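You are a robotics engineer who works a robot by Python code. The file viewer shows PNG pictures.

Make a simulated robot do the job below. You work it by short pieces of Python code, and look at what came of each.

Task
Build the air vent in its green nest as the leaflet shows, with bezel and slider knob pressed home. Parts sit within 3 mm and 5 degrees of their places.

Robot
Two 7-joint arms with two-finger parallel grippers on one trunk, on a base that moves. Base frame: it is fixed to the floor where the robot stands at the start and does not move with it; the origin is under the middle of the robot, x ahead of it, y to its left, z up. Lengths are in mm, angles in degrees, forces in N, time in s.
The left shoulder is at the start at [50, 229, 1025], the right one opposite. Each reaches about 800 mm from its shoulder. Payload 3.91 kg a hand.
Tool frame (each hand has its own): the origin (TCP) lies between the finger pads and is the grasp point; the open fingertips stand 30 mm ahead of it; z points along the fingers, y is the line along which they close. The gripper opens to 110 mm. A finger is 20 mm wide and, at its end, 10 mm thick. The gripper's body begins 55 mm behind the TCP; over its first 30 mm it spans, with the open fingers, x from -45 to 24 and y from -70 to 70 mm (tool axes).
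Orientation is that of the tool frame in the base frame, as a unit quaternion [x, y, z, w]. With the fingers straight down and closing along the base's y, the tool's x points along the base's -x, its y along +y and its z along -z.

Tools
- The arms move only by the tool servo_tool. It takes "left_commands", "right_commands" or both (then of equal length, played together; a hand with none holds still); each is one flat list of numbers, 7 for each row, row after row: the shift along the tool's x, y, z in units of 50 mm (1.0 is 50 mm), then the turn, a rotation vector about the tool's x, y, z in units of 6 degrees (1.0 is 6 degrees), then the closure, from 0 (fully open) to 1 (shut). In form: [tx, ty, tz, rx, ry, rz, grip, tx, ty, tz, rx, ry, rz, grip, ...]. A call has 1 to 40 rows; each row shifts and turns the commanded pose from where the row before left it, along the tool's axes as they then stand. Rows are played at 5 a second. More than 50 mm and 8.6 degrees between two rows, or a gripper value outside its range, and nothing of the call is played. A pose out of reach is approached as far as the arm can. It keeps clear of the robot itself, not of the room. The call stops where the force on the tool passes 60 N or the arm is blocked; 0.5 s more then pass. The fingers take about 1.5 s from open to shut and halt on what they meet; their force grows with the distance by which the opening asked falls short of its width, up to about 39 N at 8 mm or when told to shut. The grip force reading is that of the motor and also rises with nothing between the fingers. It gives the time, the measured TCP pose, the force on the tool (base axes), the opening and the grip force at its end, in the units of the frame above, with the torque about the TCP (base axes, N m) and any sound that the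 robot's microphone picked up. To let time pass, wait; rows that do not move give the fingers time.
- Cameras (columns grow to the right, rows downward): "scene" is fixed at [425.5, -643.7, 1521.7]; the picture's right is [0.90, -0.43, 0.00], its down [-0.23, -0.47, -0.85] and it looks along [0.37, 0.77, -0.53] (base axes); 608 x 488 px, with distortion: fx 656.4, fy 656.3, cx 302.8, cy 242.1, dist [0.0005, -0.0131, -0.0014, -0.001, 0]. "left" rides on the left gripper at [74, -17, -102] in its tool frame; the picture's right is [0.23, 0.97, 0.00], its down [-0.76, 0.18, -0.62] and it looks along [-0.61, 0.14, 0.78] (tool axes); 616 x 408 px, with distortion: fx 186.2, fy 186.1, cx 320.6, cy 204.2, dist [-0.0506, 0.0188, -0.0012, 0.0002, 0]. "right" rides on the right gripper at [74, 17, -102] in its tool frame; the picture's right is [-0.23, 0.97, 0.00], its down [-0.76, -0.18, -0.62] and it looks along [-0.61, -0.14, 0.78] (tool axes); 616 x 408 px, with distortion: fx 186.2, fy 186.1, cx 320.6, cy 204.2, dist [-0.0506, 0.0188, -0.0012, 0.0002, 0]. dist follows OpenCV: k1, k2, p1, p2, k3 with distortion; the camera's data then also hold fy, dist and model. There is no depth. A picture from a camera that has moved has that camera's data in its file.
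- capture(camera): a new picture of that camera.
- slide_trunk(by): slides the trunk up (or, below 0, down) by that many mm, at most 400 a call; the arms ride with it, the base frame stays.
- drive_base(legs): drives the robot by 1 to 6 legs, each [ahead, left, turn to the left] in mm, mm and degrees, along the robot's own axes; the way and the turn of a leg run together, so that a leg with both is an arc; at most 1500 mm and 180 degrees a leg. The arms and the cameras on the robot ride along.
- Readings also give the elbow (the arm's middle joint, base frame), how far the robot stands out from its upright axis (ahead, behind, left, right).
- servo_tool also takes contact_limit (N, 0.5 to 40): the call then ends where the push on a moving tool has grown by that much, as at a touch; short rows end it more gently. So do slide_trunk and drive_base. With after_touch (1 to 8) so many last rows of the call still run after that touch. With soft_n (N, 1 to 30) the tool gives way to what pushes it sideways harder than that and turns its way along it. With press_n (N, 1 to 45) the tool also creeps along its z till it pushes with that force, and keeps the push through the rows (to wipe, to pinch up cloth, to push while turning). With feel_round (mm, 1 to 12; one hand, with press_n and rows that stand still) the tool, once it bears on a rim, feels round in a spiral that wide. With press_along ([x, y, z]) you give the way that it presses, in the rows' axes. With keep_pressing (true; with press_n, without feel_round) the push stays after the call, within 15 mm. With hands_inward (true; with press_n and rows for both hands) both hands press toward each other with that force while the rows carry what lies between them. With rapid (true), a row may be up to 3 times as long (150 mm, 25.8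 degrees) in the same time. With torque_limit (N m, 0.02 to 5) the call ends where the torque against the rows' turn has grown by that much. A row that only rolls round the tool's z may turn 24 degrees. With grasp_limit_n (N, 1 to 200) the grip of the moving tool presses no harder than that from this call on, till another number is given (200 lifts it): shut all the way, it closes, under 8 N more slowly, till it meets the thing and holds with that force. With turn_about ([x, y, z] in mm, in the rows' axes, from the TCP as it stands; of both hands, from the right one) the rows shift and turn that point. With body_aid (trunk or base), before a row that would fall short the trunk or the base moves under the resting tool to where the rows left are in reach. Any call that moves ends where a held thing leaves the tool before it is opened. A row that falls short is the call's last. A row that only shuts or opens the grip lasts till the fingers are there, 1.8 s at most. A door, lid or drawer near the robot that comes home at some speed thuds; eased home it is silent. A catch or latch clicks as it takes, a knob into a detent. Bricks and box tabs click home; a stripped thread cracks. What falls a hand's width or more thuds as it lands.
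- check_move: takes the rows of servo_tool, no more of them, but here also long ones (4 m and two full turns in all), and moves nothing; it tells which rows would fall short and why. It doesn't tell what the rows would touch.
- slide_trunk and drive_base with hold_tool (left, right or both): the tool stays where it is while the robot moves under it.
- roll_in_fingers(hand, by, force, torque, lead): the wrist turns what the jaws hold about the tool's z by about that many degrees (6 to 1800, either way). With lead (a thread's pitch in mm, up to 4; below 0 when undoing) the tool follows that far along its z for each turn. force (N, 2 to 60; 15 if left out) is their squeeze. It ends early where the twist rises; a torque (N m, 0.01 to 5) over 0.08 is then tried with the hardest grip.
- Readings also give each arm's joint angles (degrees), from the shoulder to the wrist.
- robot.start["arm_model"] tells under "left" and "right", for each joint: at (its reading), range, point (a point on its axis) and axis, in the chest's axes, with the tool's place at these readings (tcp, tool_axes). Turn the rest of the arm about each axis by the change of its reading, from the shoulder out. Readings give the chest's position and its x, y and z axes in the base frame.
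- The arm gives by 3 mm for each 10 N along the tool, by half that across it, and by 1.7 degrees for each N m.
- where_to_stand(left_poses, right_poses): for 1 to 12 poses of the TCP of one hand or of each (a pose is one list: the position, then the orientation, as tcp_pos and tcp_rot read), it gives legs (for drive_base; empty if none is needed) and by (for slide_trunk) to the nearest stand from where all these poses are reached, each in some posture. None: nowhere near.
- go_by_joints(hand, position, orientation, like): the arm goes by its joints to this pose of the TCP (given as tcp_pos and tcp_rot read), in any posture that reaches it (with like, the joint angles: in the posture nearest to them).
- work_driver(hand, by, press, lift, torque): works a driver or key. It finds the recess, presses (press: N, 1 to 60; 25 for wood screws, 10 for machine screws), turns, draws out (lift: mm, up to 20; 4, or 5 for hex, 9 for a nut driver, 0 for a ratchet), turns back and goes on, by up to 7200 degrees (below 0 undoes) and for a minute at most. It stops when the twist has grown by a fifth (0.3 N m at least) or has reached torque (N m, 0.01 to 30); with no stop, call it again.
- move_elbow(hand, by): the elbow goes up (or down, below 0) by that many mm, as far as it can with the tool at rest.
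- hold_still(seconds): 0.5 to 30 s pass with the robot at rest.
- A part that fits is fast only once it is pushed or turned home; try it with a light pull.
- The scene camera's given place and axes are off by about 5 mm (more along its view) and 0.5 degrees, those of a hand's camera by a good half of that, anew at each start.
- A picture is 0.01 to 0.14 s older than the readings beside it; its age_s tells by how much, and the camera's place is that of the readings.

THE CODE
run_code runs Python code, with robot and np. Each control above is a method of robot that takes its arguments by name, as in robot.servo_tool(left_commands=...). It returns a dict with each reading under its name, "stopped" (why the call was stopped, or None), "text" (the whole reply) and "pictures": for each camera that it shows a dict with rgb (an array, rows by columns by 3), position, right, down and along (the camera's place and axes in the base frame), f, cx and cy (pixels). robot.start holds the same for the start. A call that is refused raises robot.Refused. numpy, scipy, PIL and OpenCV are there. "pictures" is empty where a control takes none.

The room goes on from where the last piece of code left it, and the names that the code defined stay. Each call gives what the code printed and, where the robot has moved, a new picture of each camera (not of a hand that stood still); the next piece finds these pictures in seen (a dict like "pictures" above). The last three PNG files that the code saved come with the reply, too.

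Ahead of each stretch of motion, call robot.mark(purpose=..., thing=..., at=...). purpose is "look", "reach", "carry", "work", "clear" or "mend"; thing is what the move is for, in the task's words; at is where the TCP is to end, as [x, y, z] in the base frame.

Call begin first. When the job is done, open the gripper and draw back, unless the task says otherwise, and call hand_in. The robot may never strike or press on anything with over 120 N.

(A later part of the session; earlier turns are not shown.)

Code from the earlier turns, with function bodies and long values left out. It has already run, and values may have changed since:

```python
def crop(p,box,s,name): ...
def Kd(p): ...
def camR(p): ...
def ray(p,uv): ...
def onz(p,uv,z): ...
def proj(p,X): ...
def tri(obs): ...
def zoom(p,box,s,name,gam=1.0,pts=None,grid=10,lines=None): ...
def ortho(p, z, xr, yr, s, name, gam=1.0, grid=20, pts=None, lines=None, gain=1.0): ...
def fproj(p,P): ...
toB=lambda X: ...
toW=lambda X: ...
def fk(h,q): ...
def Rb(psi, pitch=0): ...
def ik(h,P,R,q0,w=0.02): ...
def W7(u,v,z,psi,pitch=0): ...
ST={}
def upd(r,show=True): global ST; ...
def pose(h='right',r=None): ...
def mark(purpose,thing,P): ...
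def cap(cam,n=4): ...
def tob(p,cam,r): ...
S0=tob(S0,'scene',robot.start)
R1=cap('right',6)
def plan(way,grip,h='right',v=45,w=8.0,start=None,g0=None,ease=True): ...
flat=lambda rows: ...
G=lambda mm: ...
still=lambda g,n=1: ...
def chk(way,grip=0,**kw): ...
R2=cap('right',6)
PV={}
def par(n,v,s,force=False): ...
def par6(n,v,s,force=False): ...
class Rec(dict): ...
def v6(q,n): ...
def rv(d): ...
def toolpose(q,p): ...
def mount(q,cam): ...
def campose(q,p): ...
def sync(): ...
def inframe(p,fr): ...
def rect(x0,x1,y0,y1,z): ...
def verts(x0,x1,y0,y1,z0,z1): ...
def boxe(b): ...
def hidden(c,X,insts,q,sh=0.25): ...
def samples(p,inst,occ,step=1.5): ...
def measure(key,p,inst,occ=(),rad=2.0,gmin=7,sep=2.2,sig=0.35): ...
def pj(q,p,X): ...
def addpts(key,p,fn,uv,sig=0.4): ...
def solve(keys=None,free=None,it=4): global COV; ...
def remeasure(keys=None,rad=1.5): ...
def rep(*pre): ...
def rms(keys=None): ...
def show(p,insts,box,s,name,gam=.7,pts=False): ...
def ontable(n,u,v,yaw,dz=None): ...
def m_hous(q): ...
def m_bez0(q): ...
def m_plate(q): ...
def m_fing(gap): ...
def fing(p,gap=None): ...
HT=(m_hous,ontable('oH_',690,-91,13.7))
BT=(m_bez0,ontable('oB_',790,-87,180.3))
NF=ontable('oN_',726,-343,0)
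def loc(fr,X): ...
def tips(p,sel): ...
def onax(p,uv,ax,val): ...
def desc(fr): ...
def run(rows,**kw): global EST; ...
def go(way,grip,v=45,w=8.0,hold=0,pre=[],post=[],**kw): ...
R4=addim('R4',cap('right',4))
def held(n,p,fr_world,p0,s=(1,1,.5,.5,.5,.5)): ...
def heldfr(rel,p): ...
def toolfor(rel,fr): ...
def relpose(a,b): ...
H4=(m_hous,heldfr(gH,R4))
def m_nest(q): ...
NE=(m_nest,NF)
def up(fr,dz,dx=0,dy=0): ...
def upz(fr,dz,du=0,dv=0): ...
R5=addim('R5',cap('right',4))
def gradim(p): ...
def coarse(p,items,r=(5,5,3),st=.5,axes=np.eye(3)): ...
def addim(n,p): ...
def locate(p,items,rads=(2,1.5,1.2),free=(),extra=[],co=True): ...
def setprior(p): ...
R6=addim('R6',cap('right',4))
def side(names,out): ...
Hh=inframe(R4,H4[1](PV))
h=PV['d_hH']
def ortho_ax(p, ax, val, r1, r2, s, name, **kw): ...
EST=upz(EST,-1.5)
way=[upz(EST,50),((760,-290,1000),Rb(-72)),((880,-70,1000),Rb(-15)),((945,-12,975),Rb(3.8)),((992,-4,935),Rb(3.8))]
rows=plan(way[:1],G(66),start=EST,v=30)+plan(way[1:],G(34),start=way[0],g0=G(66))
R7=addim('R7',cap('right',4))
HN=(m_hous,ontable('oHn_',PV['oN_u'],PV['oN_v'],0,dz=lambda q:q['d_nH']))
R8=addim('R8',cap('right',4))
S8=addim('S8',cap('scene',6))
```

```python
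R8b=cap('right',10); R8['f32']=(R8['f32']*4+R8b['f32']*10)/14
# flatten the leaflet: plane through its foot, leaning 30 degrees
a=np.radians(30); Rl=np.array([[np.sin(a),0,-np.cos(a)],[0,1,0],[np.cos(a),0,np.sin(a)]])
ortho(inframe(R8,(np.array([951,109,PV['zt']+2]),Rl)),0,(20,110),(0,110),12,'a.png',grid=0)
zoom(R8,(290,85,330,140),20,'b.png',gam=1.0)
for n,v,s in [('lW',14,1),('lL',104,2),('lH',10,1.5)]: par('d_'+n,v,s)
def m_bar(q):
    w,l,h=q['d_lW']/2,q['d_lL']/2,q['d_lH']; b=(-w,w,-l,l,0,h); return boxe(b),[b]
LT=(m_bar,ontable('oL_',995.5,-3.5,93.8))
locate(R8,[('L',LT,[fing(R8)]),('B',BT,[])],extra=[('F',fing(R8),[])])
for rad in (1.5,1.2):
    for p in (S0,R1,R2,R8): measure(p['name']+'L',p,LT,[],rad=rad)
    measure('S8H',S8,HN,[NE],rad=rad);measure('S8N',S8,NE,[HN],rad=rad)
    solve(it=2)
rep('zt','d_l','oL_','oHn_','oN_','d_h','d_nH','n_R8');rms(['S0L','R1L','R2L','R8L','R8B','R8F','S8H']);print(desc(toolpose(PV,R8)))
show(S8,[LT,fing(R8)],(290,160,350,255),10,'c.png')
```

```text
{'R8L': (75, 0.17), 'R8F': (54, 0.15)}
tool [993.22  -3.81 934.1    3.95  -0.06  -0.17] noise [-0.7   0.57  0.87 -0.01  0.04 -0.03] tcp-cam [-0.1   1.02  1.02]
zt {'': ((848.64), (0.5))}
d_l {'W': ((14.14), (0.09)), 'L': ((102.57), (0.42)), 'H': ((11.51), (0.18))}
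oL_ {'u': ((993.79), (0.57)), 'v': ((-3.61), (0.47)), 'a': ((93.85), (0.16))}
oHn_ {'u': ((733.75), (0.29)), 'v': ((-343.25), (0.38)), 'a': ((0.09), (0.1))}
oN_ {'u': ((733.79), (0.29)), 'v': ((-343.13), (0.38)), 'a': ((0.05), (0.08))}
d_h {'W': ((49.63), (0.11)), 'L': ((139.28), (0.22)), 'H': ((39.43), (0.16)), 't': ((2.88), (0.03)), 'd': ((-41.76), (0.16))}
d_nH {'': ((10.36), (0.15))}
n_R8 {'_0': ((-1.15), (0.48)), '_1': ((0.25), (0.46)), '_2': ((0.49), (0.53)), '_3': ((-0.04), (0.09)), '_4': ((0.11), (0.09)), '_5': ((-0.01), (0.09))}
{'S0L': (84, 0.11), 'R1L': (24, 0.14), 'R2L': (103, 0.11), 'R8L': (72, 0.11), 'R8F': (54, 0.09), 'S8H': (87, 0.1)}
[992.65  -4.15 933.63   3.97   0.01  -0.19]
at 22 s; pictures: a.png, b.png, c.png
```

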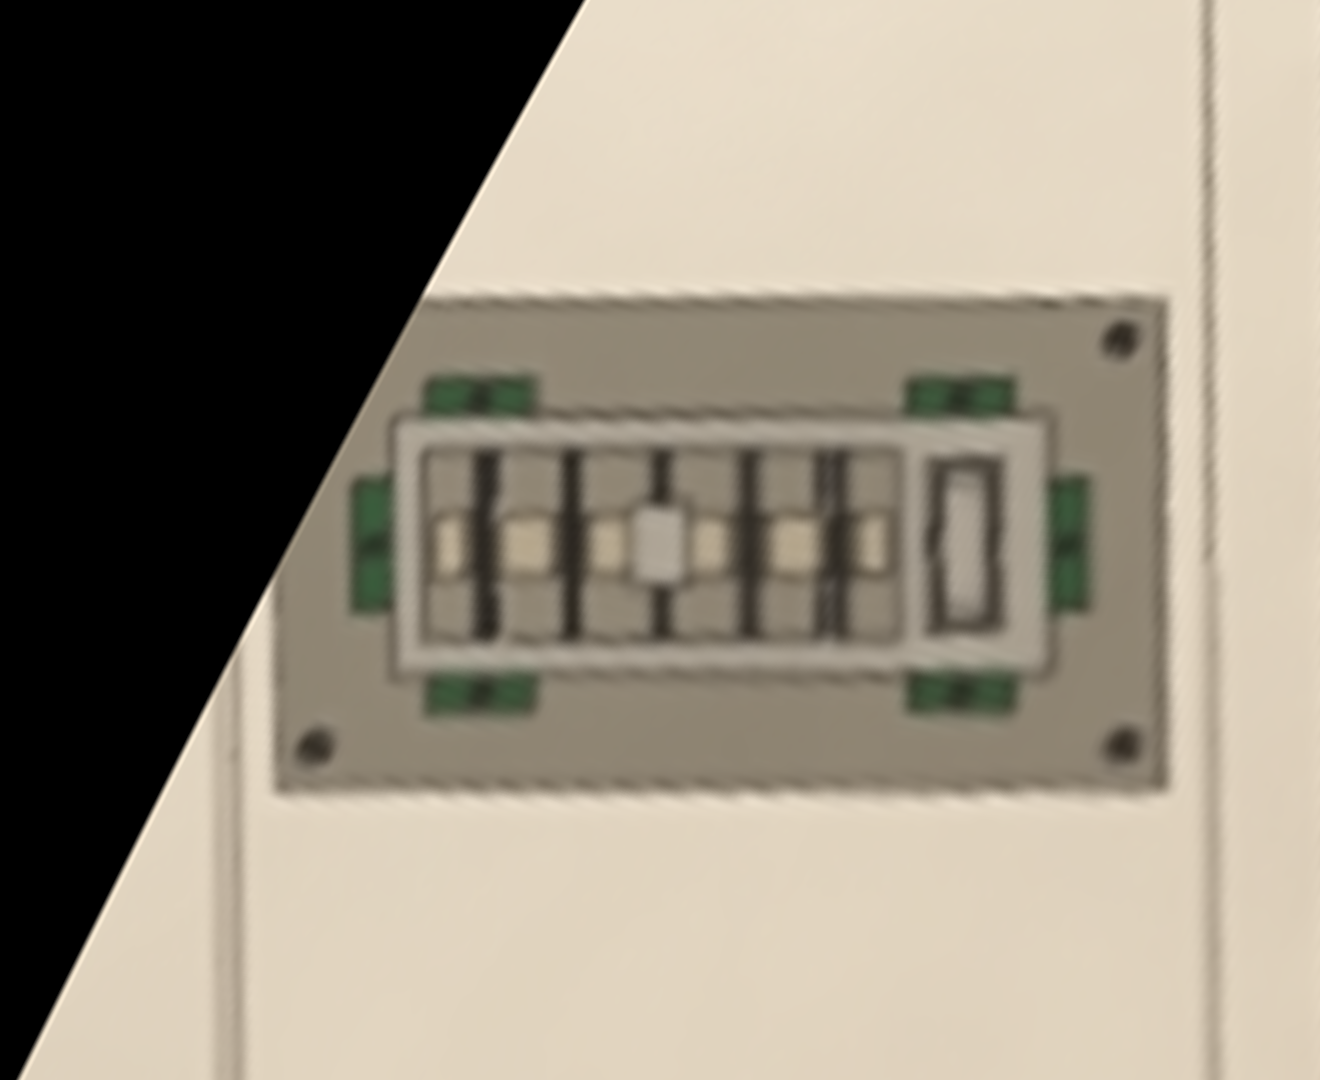

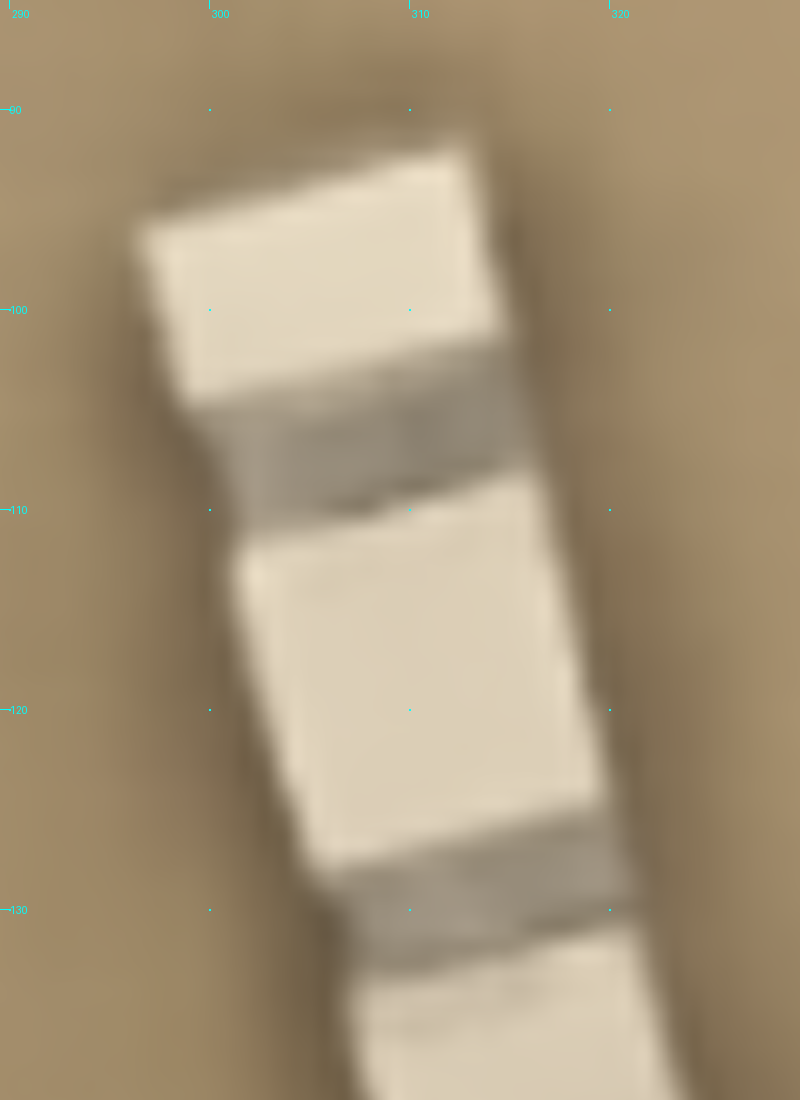

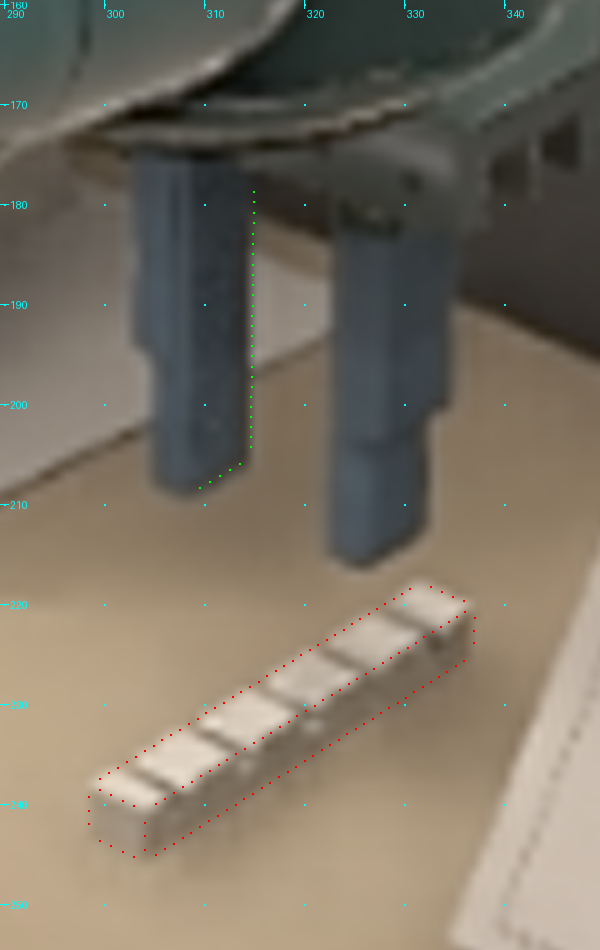

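```python
EST=toolpose(PV,R8); g=(np.array([PV['oL_u'],PV['oL_v'],PV['zt']+PV['d_lH']-5+30]),Rb(PV['oL_a']-90)); print(desc(g))
mark('reach','link bar',g[0])
go([upz(g,25),g],G(26),v=18)
R9=addim('R9',cap('right',4)); S9=addim('S9',cap('scene',4))
locate(R9,[('L',LT,[fing(R9)])],extra=[('F',fing(R9),[LT])])
print(relpose(LT[1](PV),toolpose(PV,R9))[:3])
show(R9,[LT,fing(R9)],(260,70,400,240),6,'a.png',gam=1);show(S9,[LT,fing(R9)],(290,190,350,255),12,'c.png')
```

```text
[993.79  -3.61 885.15   3.85   0.     0.  ]
t 23.3 stop None | P [995.06  -3.61 883.9 ] psi,tilt [ 3.23 -0.07 -0.25] | F [ 0.08 -0.35  0.3 ] M [ 0.    0.01 -0.03] gap 25.1 gf 0.1
    {"right joints allow a turn about the tool's z of": [310.0, -30.0]}
{'R9L': (103, 0.11), 'R9F': (41, 0.11)}
tool [993.06  -3.69 884.75   3.54   0.07  -0.32] noise [ 0.17 -0.57  0.45 -0.01  0.02 -0.  ] tcp-cam [ 2.13 -0.53 -0.42]
[-0.03  0.74 36.11]
at 23 s; pictures: scene, right, a.png, c.png
```

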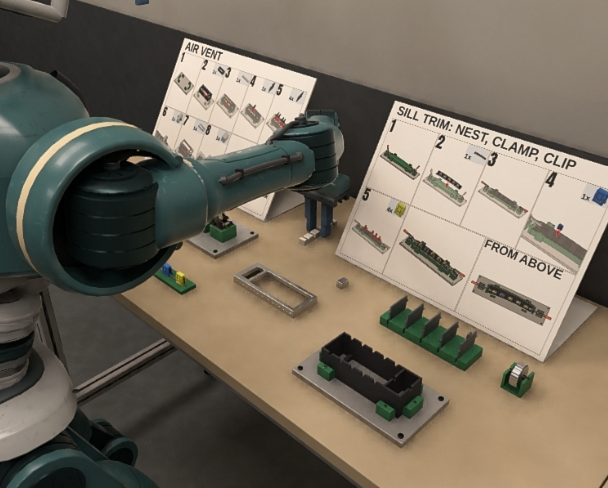

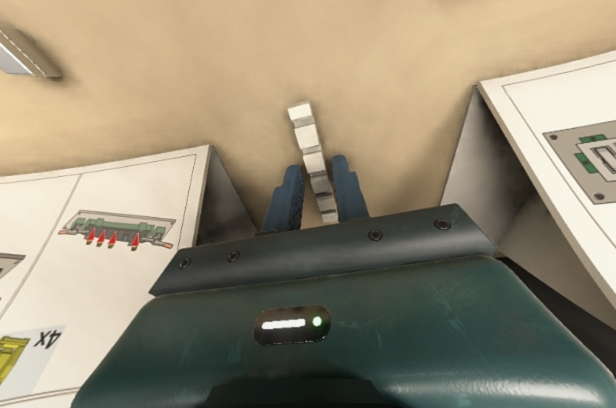

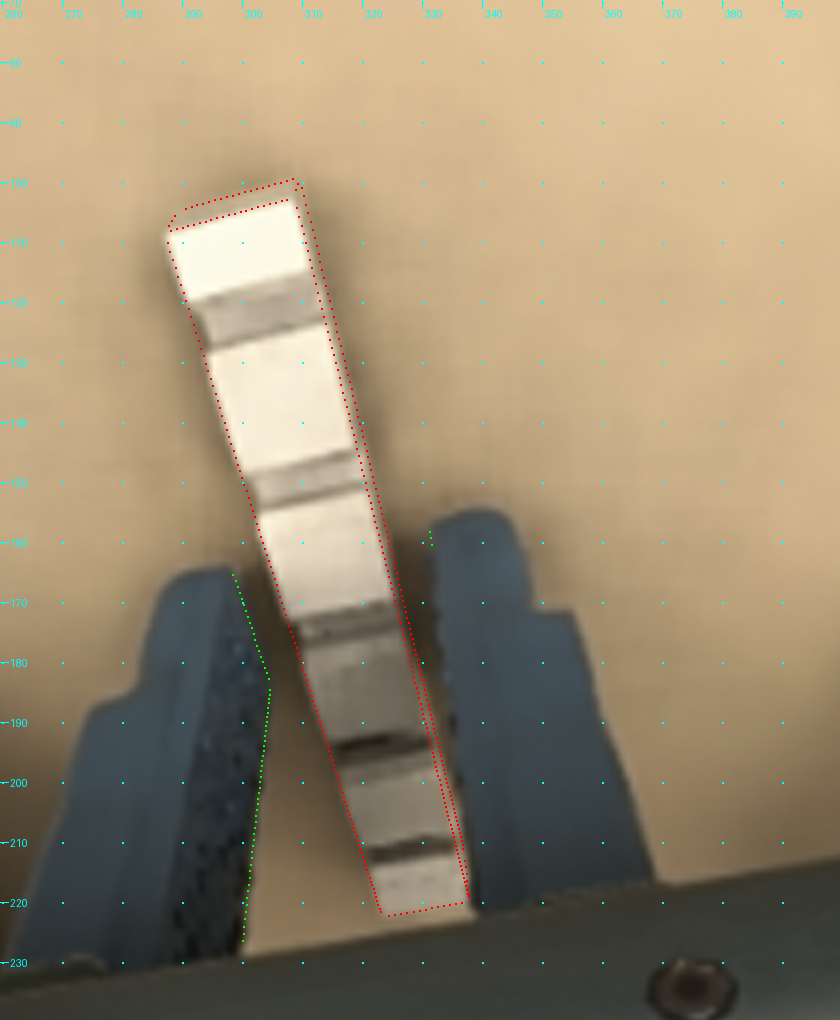

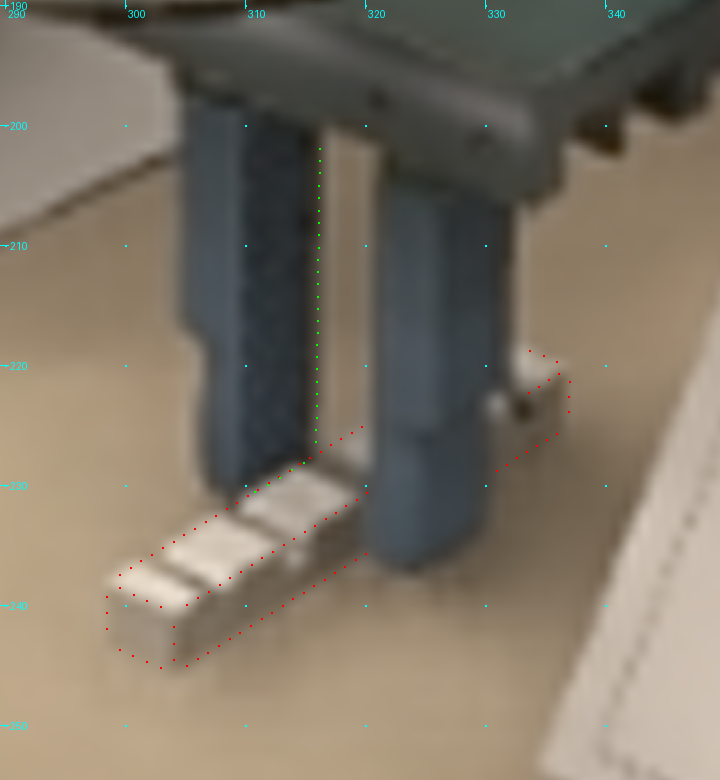

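```python
EST=toolpose(PV,R9)
run(still(1.0),grasp_limit_n=15)
assert 10<ST['right_finger_gap']<16
R10=addim('R10',cap('right',3))
tgt=(np.array([733.7,-330,942]),Rb(-90))
mark('carry','link bar',tgt[0])
go([upz(EST,25),((975,-8,945),Rb(3)),((880,-80,985),Rb(-22)),((760,-285,985),Rb(-78)),upz(tgt,22),tgt],1.0,v=40)
R11=addim('R11',cap('right',5))
gL=held('gL_',R11,LT[1](PV),R9); L11=(m_bar,heldfr(gL,R11))
locate(R11,[('N',NE,[fing(R11),HN,L11]),('H',HN,[fing(R11),NE,L11])],extra=[('L',L11,[fing(R11)])],free=['gL_'])
rep('gL_');print(relpose(HN[1](PV),L11[1](PV)))
show(R11,[HN,L11,NE,fing(R11)],(200,0,420,240),5,'a.png')
```

```text
t 24.5 stop None | P [995.06  -3.61 883.8 ] psi,tilt [ 3.23 -0.07 -0.25] | F [-0.54  0.84  0.3 ] M [ 0.01 -0.04  0.  ] gap 13.7 gf 15.0
    {'left_mean force': [0.01, -0.05, 0.05], 'right_mean force': [-0.08, -0.15, -0.01], "right joints allow a turn about the tool's z of": [310.0, -30.0]}
t 28.0 stop None | P [ 733.53 -330.41  939.1 ] psi,tilt [-89.68   0.16   0.03] | F [0.98 0.06 0.  ] M [ 0.02  0.02 -0.05] gap 13.7 gf 15.0
    {"right joints allow a turn about the tool's z of": [210.0, -120.0]}
{'R11N': (512, 0.16), 'R11H': (236, 0.18), 'R11L': (105, 0.17)}
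tool [ 734.67 -329.97  939.72  -89.61    0.09    0.12] noise [ 1.52  1.52 -0.63 -0.04 -0.1   0.01] tcp-cam [ 0.56  1.   -1.22]
gL_ {'0': ((0.0), (0.12)), '1': ((-0.28), (0.13)), '2': ((-0.24), (0.34)), '3': ((0.0), (0.45)), '4': ((0.04), (0.28)), '5': ((0.33), (0.15))}
[ 0.97 12.54 44.84  0.05 -0.44  0.28]
at 28 s; pictures: scene, right, a.png
```

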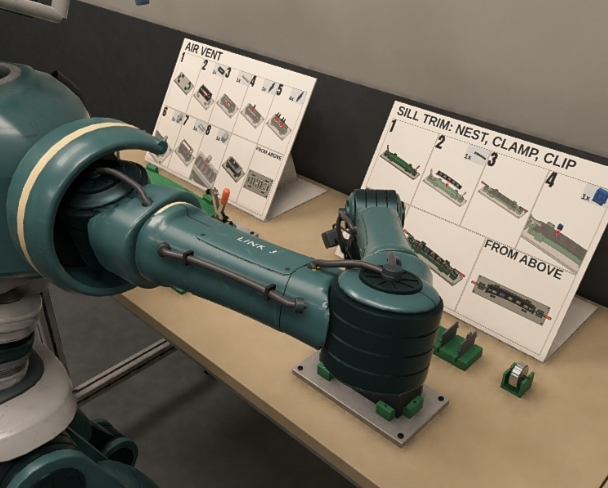

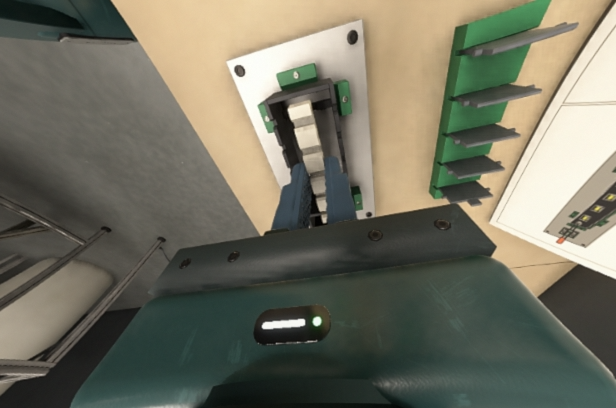

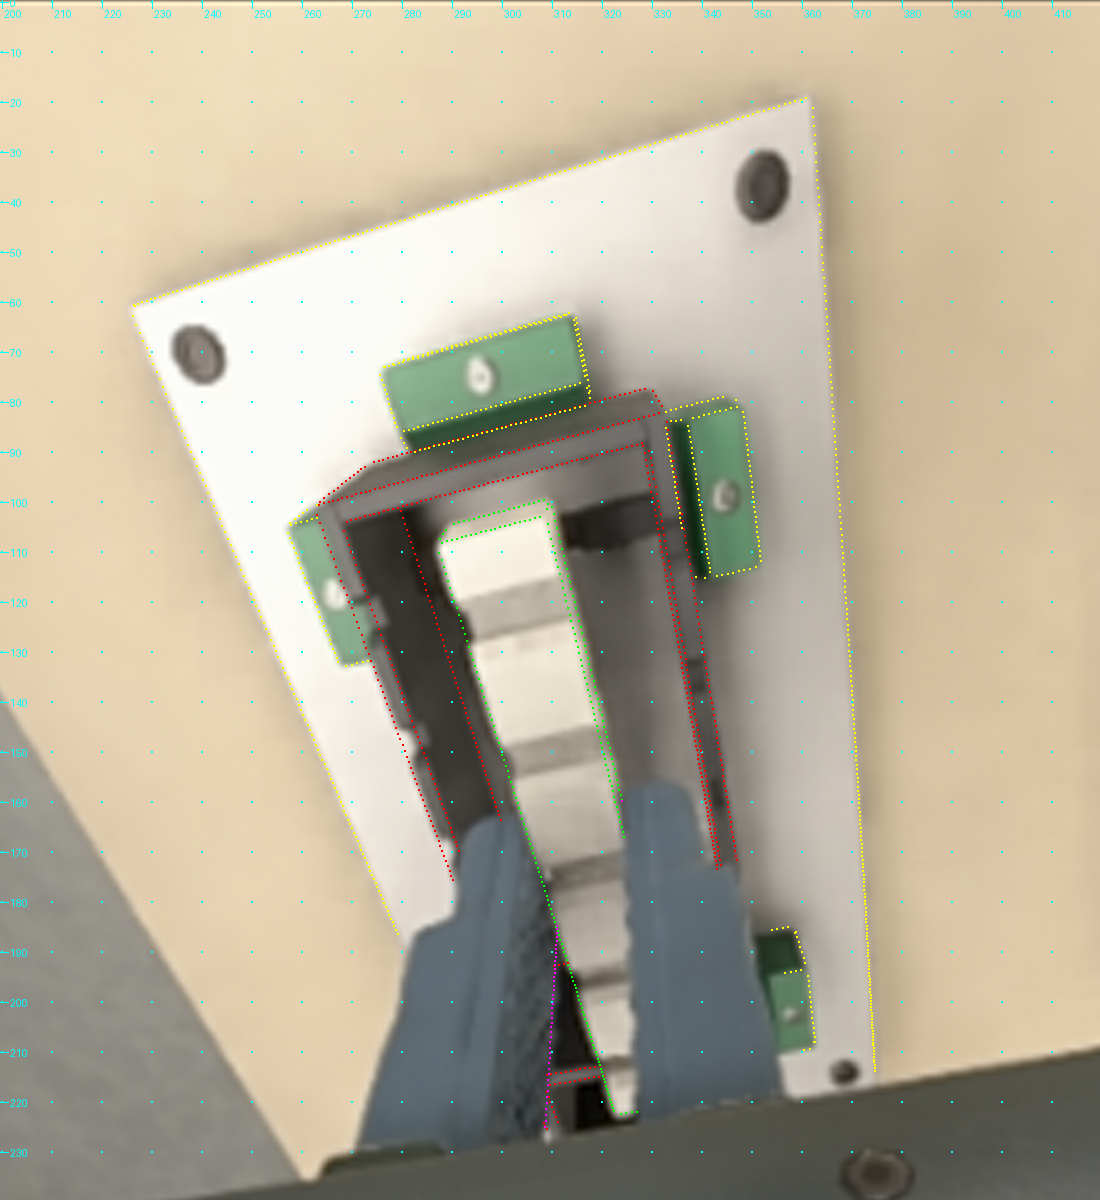

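```python
YC=(PV['d_hd']+PV['d_ht']/2+PV['d_hL']/2-PV['d_ht'])/2; print(YC)
EST=toolpose(PV,R11); goal=toolfor(gL,up(HN[1](PV),6.3,0,YC)); print(desc(goal))
t,_=gL(PV); Rg=Rb(desc(goal)[3]); goal=(up(HN[1](PV),6.3,0,YC)[0]-Rg@t,Rg); print(desc(goal))
mark('carry','link bar',goal[0])
go([upz(goal,36),goal],1.0,v=4,contact_limit=5)
R12=addim('R12',cap('right',5)); L12=(m_bar,heldfr(gL,R12))
locate(R12,[('N',NE,[fing(R12),HN,L12]),('H',HN,[fing(R12),NE,L12])],extra=[('L',L12,[fing(R12),HN])],free=[])
print(relpose(HN[1](PV),L12[1](PV)))
show(R12,[HN,L12,NE,fing(R12)],(200,30,420,245),5,'a.png')
```

```text
13.219570758913616
[ 733.97 -329.26  901.18  -89.89    0.04   -0.32]
[ 733.77 -329.24  901.18  -89.89    0.      0.  ]
t 30.7 stop None | P [ 734.06 -328.68  900.5 ] psi,tilt [-90.09   0.23   0.12] | F [0.07 0.19 0.3 ] M [0.   0.   0.01] gap 13.7 gf 15.3
    {"right joints allow a turn about the tool's z of": [210.0, -120.0]}
{'R12N': (491, 0.19), 'R12H': (254, 0.17), 'R12L': (74, 0.15)}
tool [ 733.62 -329.02  901.39  -90.09    0.17    0.16] noise [-0.43  0.26  0.26 -0.09  0.05 -0.02] tcp-cam [-0.1   0.44 -0.5 ]
[-0.06 13.55  6.5   0.14 -0.48 -0.2 ]
at 31 s; pictures: scene, right, a.png
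```

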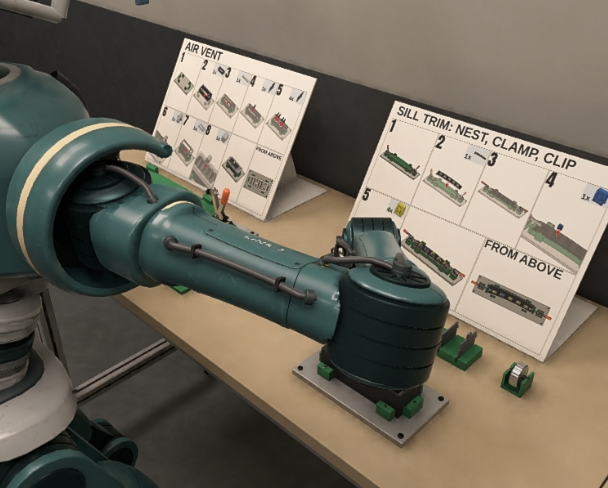

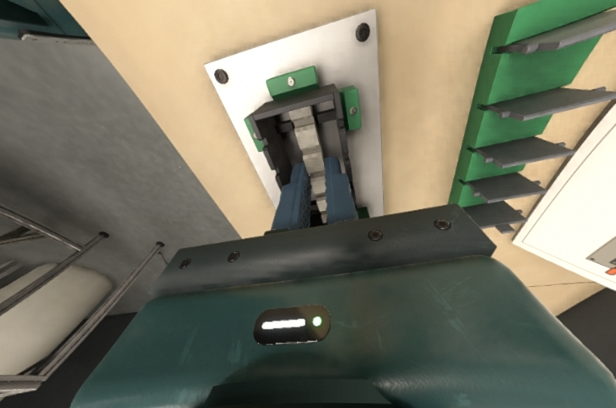

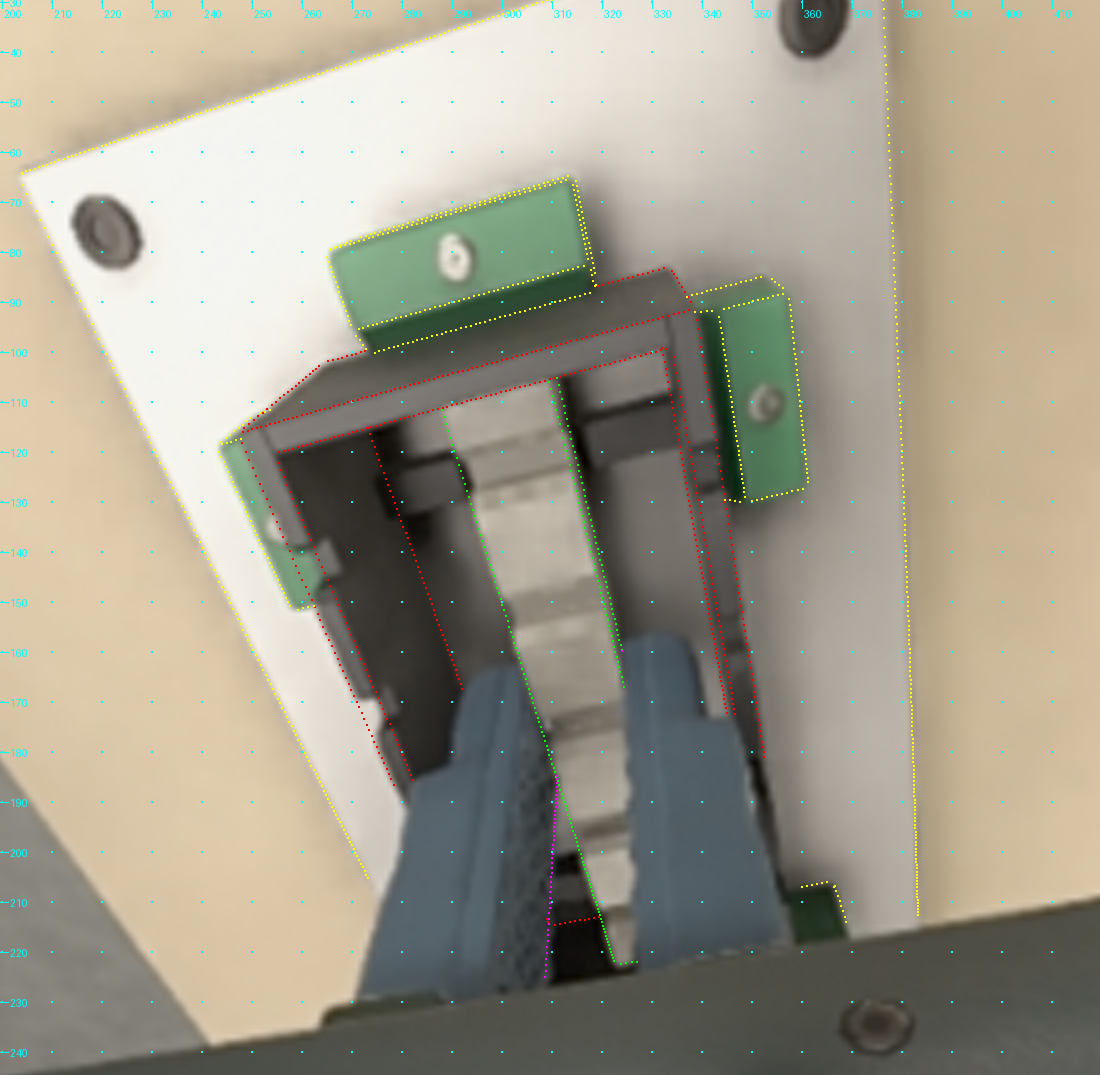

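```python
EST=toolpose(PV,R12)
mark('clear','link bar',upz(EST,60)[0])
run(still(G(18)))
R13=addim('R13',cap('right',5))
par('d_seat',2.5,1.5)
def inh(n,x,y,z,s=(1,1,1,1,1,1),R0=np.eye(3),base=None):
    par6(n,[x,y,z,0,0,0],s,True); base=base or HN[1]
    def fr(q): P,R=base(q); e=v6(q,n); return P+R@e[:3],R@rv(e[3:])@R0
    return fr
LN=(m_bar,inh('oLn_',0,13.5,2.5,s=(1,1,2,.3,.3,.5)))
locate(R13,[('N',NE,[fing(R13),HN]),('H',HN,[fing(R13),NE,LN])],extra=[('L',LN,[fing(R13),HN])],free=['oLn_'])
rep('oLn_')
show(R13,[HN,LN,NE,fing(R13)],(200,30,420,245),5,'a.png')
```

```text
t 31.2 stop None | P [ 734.41 -328.6   901.  ] psi,tilt [-90.09   0.23   0.12] | F [0.55 0.33 1.8 ] M [0.03 0.03 0.  ] gap 17.5 gf 0.0
    {'left_mean force': [-0.02, 0.17, 0.03], 'right_mean force': [0.45, -0.08, 0.87], "right joints allow a turn about the tool's z of": [210.0, -120.0]}
{'R13N': (481, 0.22), 'R13H': (247, 0.27), 'R13L': (62, 0.13)}
tool [ 734.3  -329.04  901.22  -90.06    0.18    0.01] noise [ 0.13  0.15 -0.44 -0.07  0.24  0.01] tcp-cam [-0.18  0.45 -0.49]
oLn_ {'0': ((-0.48), (0.16)), '1': ((13.28), (0.76)), '2': ((2.16), (0.82)), '3': ((-0.02), (0.29)), '4': ((-0.01), (0.3)), '5': ((-0.18), (0.16))}
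at 31 s; pictures: scene, right, a.png
```

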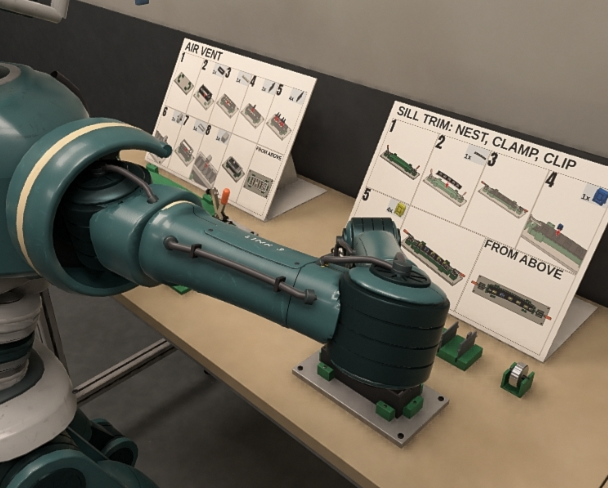

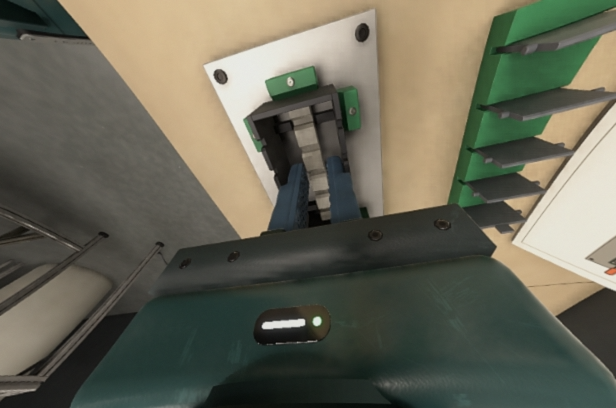

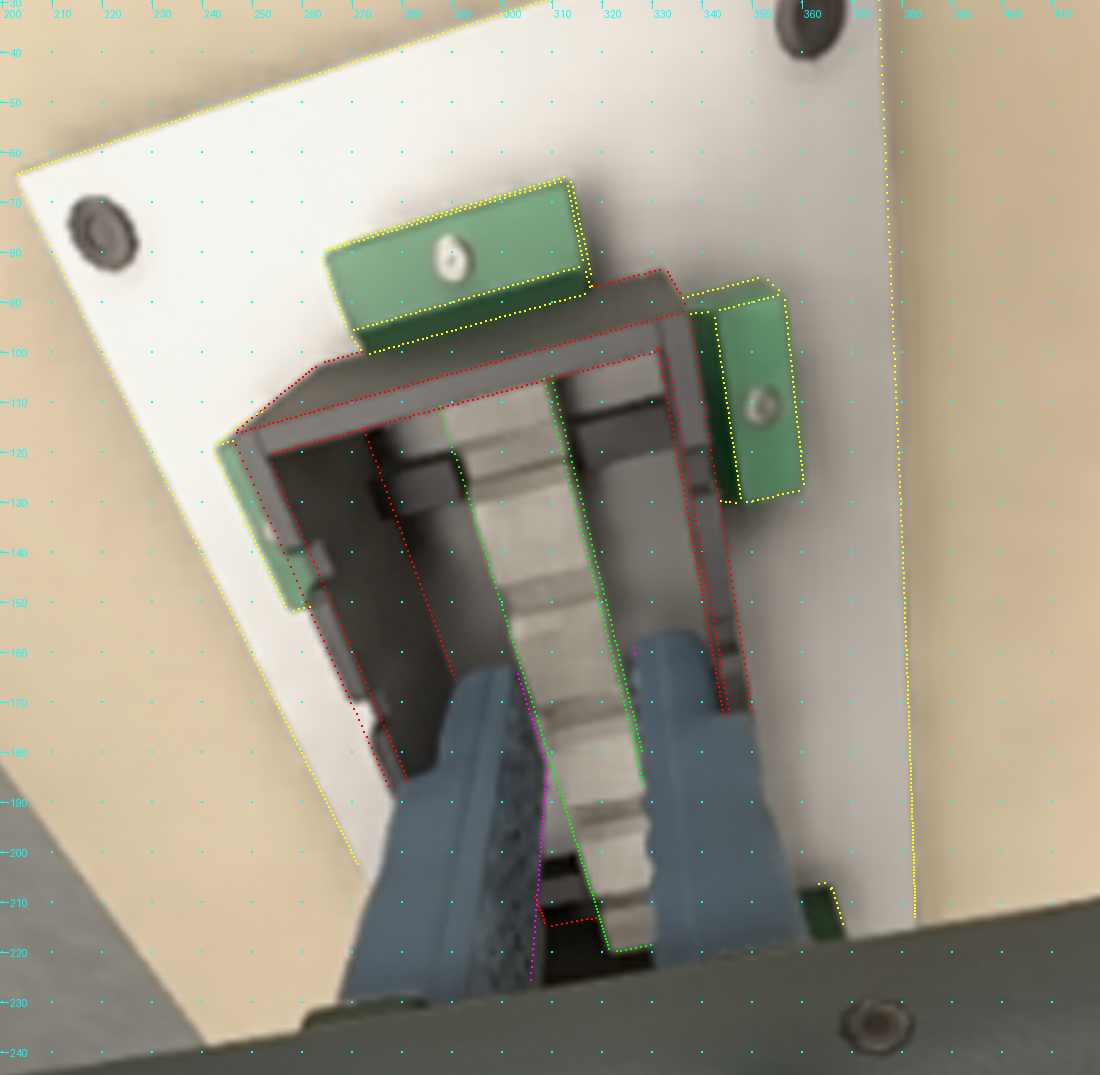

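```python
solve(it=2)
s0=[[390,306.5],[406.5,295.3],[406,314.5],[423,303.3],[423.5,323.8],[440,312],[441,333.5],[457.5,321.5],[459.5,343],[476,330.5]]
r4=[[517.5,16.5],None,[494,83.5],[571,62],[479.5,130.5],[540,117],[469,165.8],[520,156],[460,193.7],[505.5,186]]
for a,b in zip(s0,r4):
    if b: print(tri([(S0,a),(R4,b)]))
print('rack',onz(S0,[[379.5,323],[464,370.5],[481,354.5]],PV['zt']))
zoom(R11,(420,0,590,215),6,'a.png',gam=.7)
```

```text
(array([ 862.19, -280.31,  890.88]), [array([ 0.3, -0.3]), array([-1.6,  0. ])])
(array([ 861.18, -311.5 ,  892.48]), [array([ 0.1, -0.2]), array([-0.6, -0.1])])
(array([ 905.5 , -311.95,  889.98]), [array([ 0.1, -0.1]), array([-0.5,  0.1])])
(array([ 861.86, -343.55,  891.82]), [array([ 0.1, -0.1]), array([-0.2, -0. ])])
(array([ 905.19, -344.07,  890.33]), [array([ 0. , -0.1]), array([-0.3, -0. ])])
(array([ 861.92, -375.1 ,  891.49]), [array([ 0.1, -0.2]), array([-0.4, -0.1])])
(array([ 904.9 , -376.18,  890.11]), [array([ 0.1, -0.3]), array([-0.7, -0.1])])
(array([ 861.88, -406.72,  891.6 ]), [array([-0.1,  0.1]), array([0.2, 0.1])])
(array([ 905.07, -408.14,  890.54]), [array([ 0.1, -0.1]), array([-0.2, -0. ])])
rack [[ 860.88 -263.35  848.35]
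 [ 861.05 -421.73  848.35]
 [ 909.31 -421.15  848.35]]
at 31 s; pictures: a.png
```

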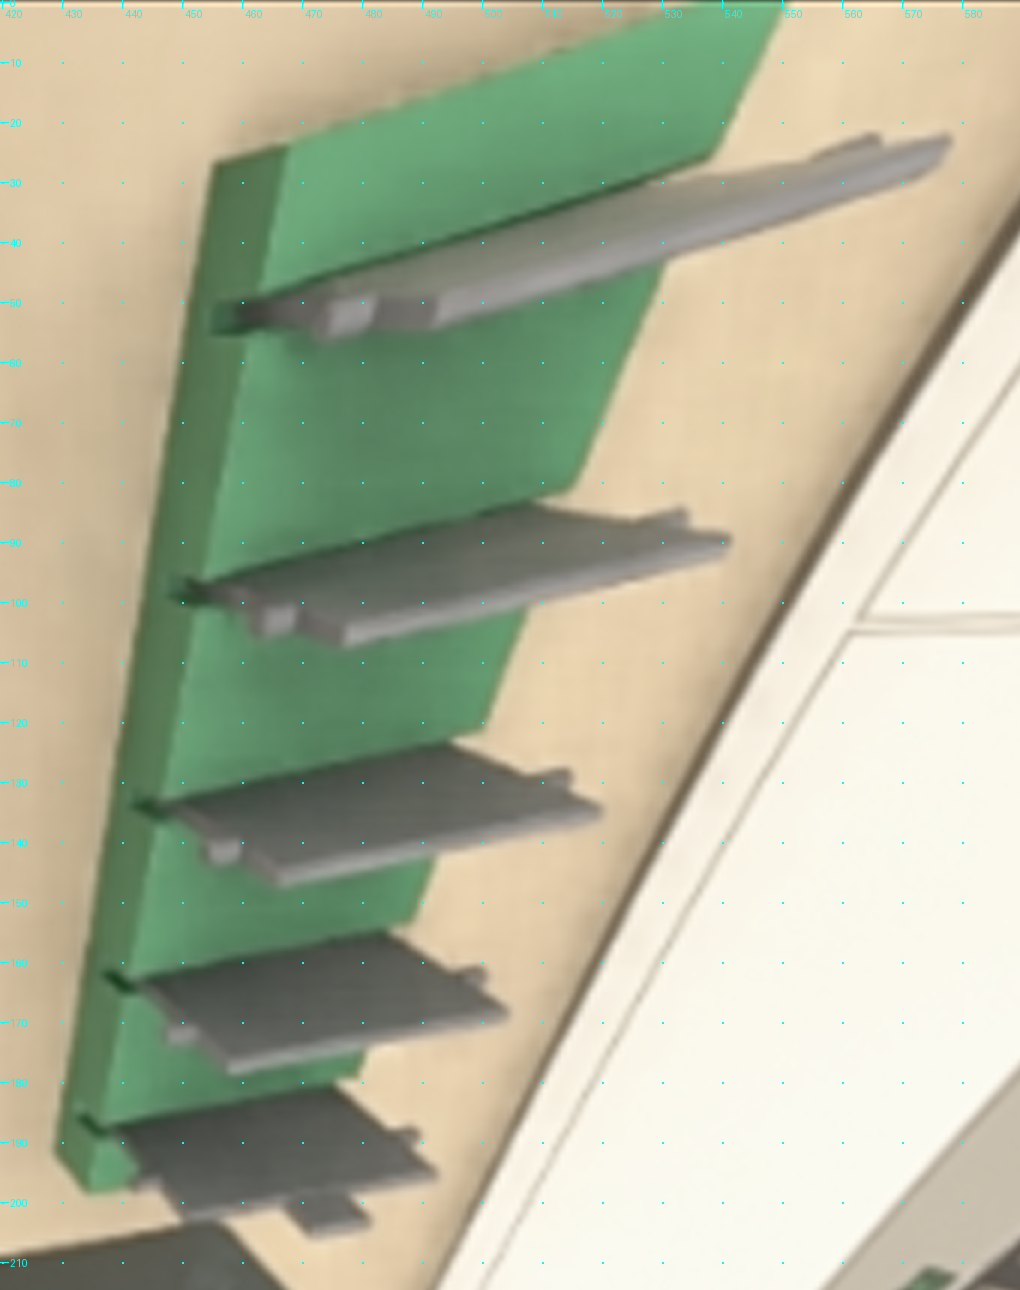

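```python
for n,v,s in [('vW',42,1.5),('vT',2.5,.5),('vH',37,3),('vp',10,2),('vpl',3.5,1),('vpd',3.2,.5),('tW',10,2),('tH',8,2),('rW',48,2),('rL',159,2),('rH',15,2),('vz',42.5,2)]: par('d_'+n,v,s)
def m_vane(q,tab=False):
    w,t,h=q['d_vW']/2,q['d_vT']/2,q['d_vH']; b=(-w,w,-t,t,-h,0); E=boxe(b);B=[b]; r=q['d_vpd']/2; z=-q['d_vp']
    for s in (-1,1):
        pb=(*sorted((s*w,s*(w+q['d_vpl']))),-r,r,z-r,z+r); E+=boxe(pb);B.append(pb)
    if tab: tb=(-q['d_tW']/2,q['d_tW']/2,-t,t,0,q['d_tH']); E+=rect(*tb[:4],tb[5])+verts(*tb);B.append((*tb[:4],-1,tb[5]))
    return E,B
m_vtab=lambda q:m_vane(q,True)
def m_rack(q):
    b=(-q['d_rW']/2,q['d_rW']/2,-q['d_rL']/2,q['d_rL']/2,0,q['d_rH']); return boxe(b),[b]
RK=(m_rack,ontable('oR_',884,-343,0))
VR=[((m_vtab if i==4 else m_vane),inh(f'oV{i}_',0,64-32*i,0,s=(1,1,.05,1.5,.1,.7),base=lambda q:up(RK[1](q),q['d_vz']))) for i in range(5)]
views=(S0,R4,R5,R6,R11,R12)
for rad in (3,2,1.5):
    for p in views: measure(p['name']+'RK',p,RK,VR,rad=min(rad,2) if p is S0 else rad)
    solve([p['name']+'RK' for p in views],free=['oR_','d_r'],it=3)
for rad in (3,2,1.5,1.2):
    for p in views:
        for i in range(5): measure(p['name']+f'V{i}',p,VR[i],[RK]+VR[:i]+VR[i+1:],rad=min(rad,1.2) if p is S0 else rad,sig=.5)
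    solve([p['name']+f'V{i}' for p in views for i in range(5)],free=['oV','d_v','d_t'],it=2)
rep('oR_','d_r','d_v','d_t')
for i in range(5): print(VR[i][1](PV)[0],v6(PV,f'oV{i}_'))
show(R11,[RK]+VR,(420,0,590,215),6,'a.png');show(S0,[RK]+VR,(370,285,490,380),10,'b.png')
ortho_ax(inframe(R11,VR[4][1](PV)),1,0,(-45,15),(-32,32),12,'c.png',gam=.7,grid=5)
```

```text
oR_ {'u': ((884.05), 0), 'v': ((-343.19), 0), 'a': ((0.08), 0)}
d_r {'W': ((48.11), 0), 'L': ((159.98), 0), 'H': ((15.65), 0)}
d_v {'W': ((42.11), (0.1)), 'T': ((2.82), (0.04)), 'H': ((37.04), (3.0)), 'p': ((10.81), (0.08)), 'pl': ((2.84), (0.09)), 'pd': ((2.68), (0.1)), 'z': ((42.84), (0.13))}
d_t {'W': ((9.14), (0.18)), 'H': ((8.75), (0.23))}
[ 883.6  -280.05  891.19] [-0.37 63.15  0.    3.77 -0.01 -0.75]
[ 883.68 -312.07  891.19] [-0.33 31.12  0.    1.39 -0.01 -0.27]
[ 883.73 -344.02  891.19] [-0.32 -0.83 -0.    1.16  0.01 -0.42]
[ 883.79 -376.02  891.2 ] [ -0.3  -32.83   0.     1.04   0.04  -0.42]
[ 883.07 -407.56  891.19] [ -1.07 -64.37  -0.     0.64  -0.02  -0.03]
at 31 s; pictures: a.png, b.png, c.png
```

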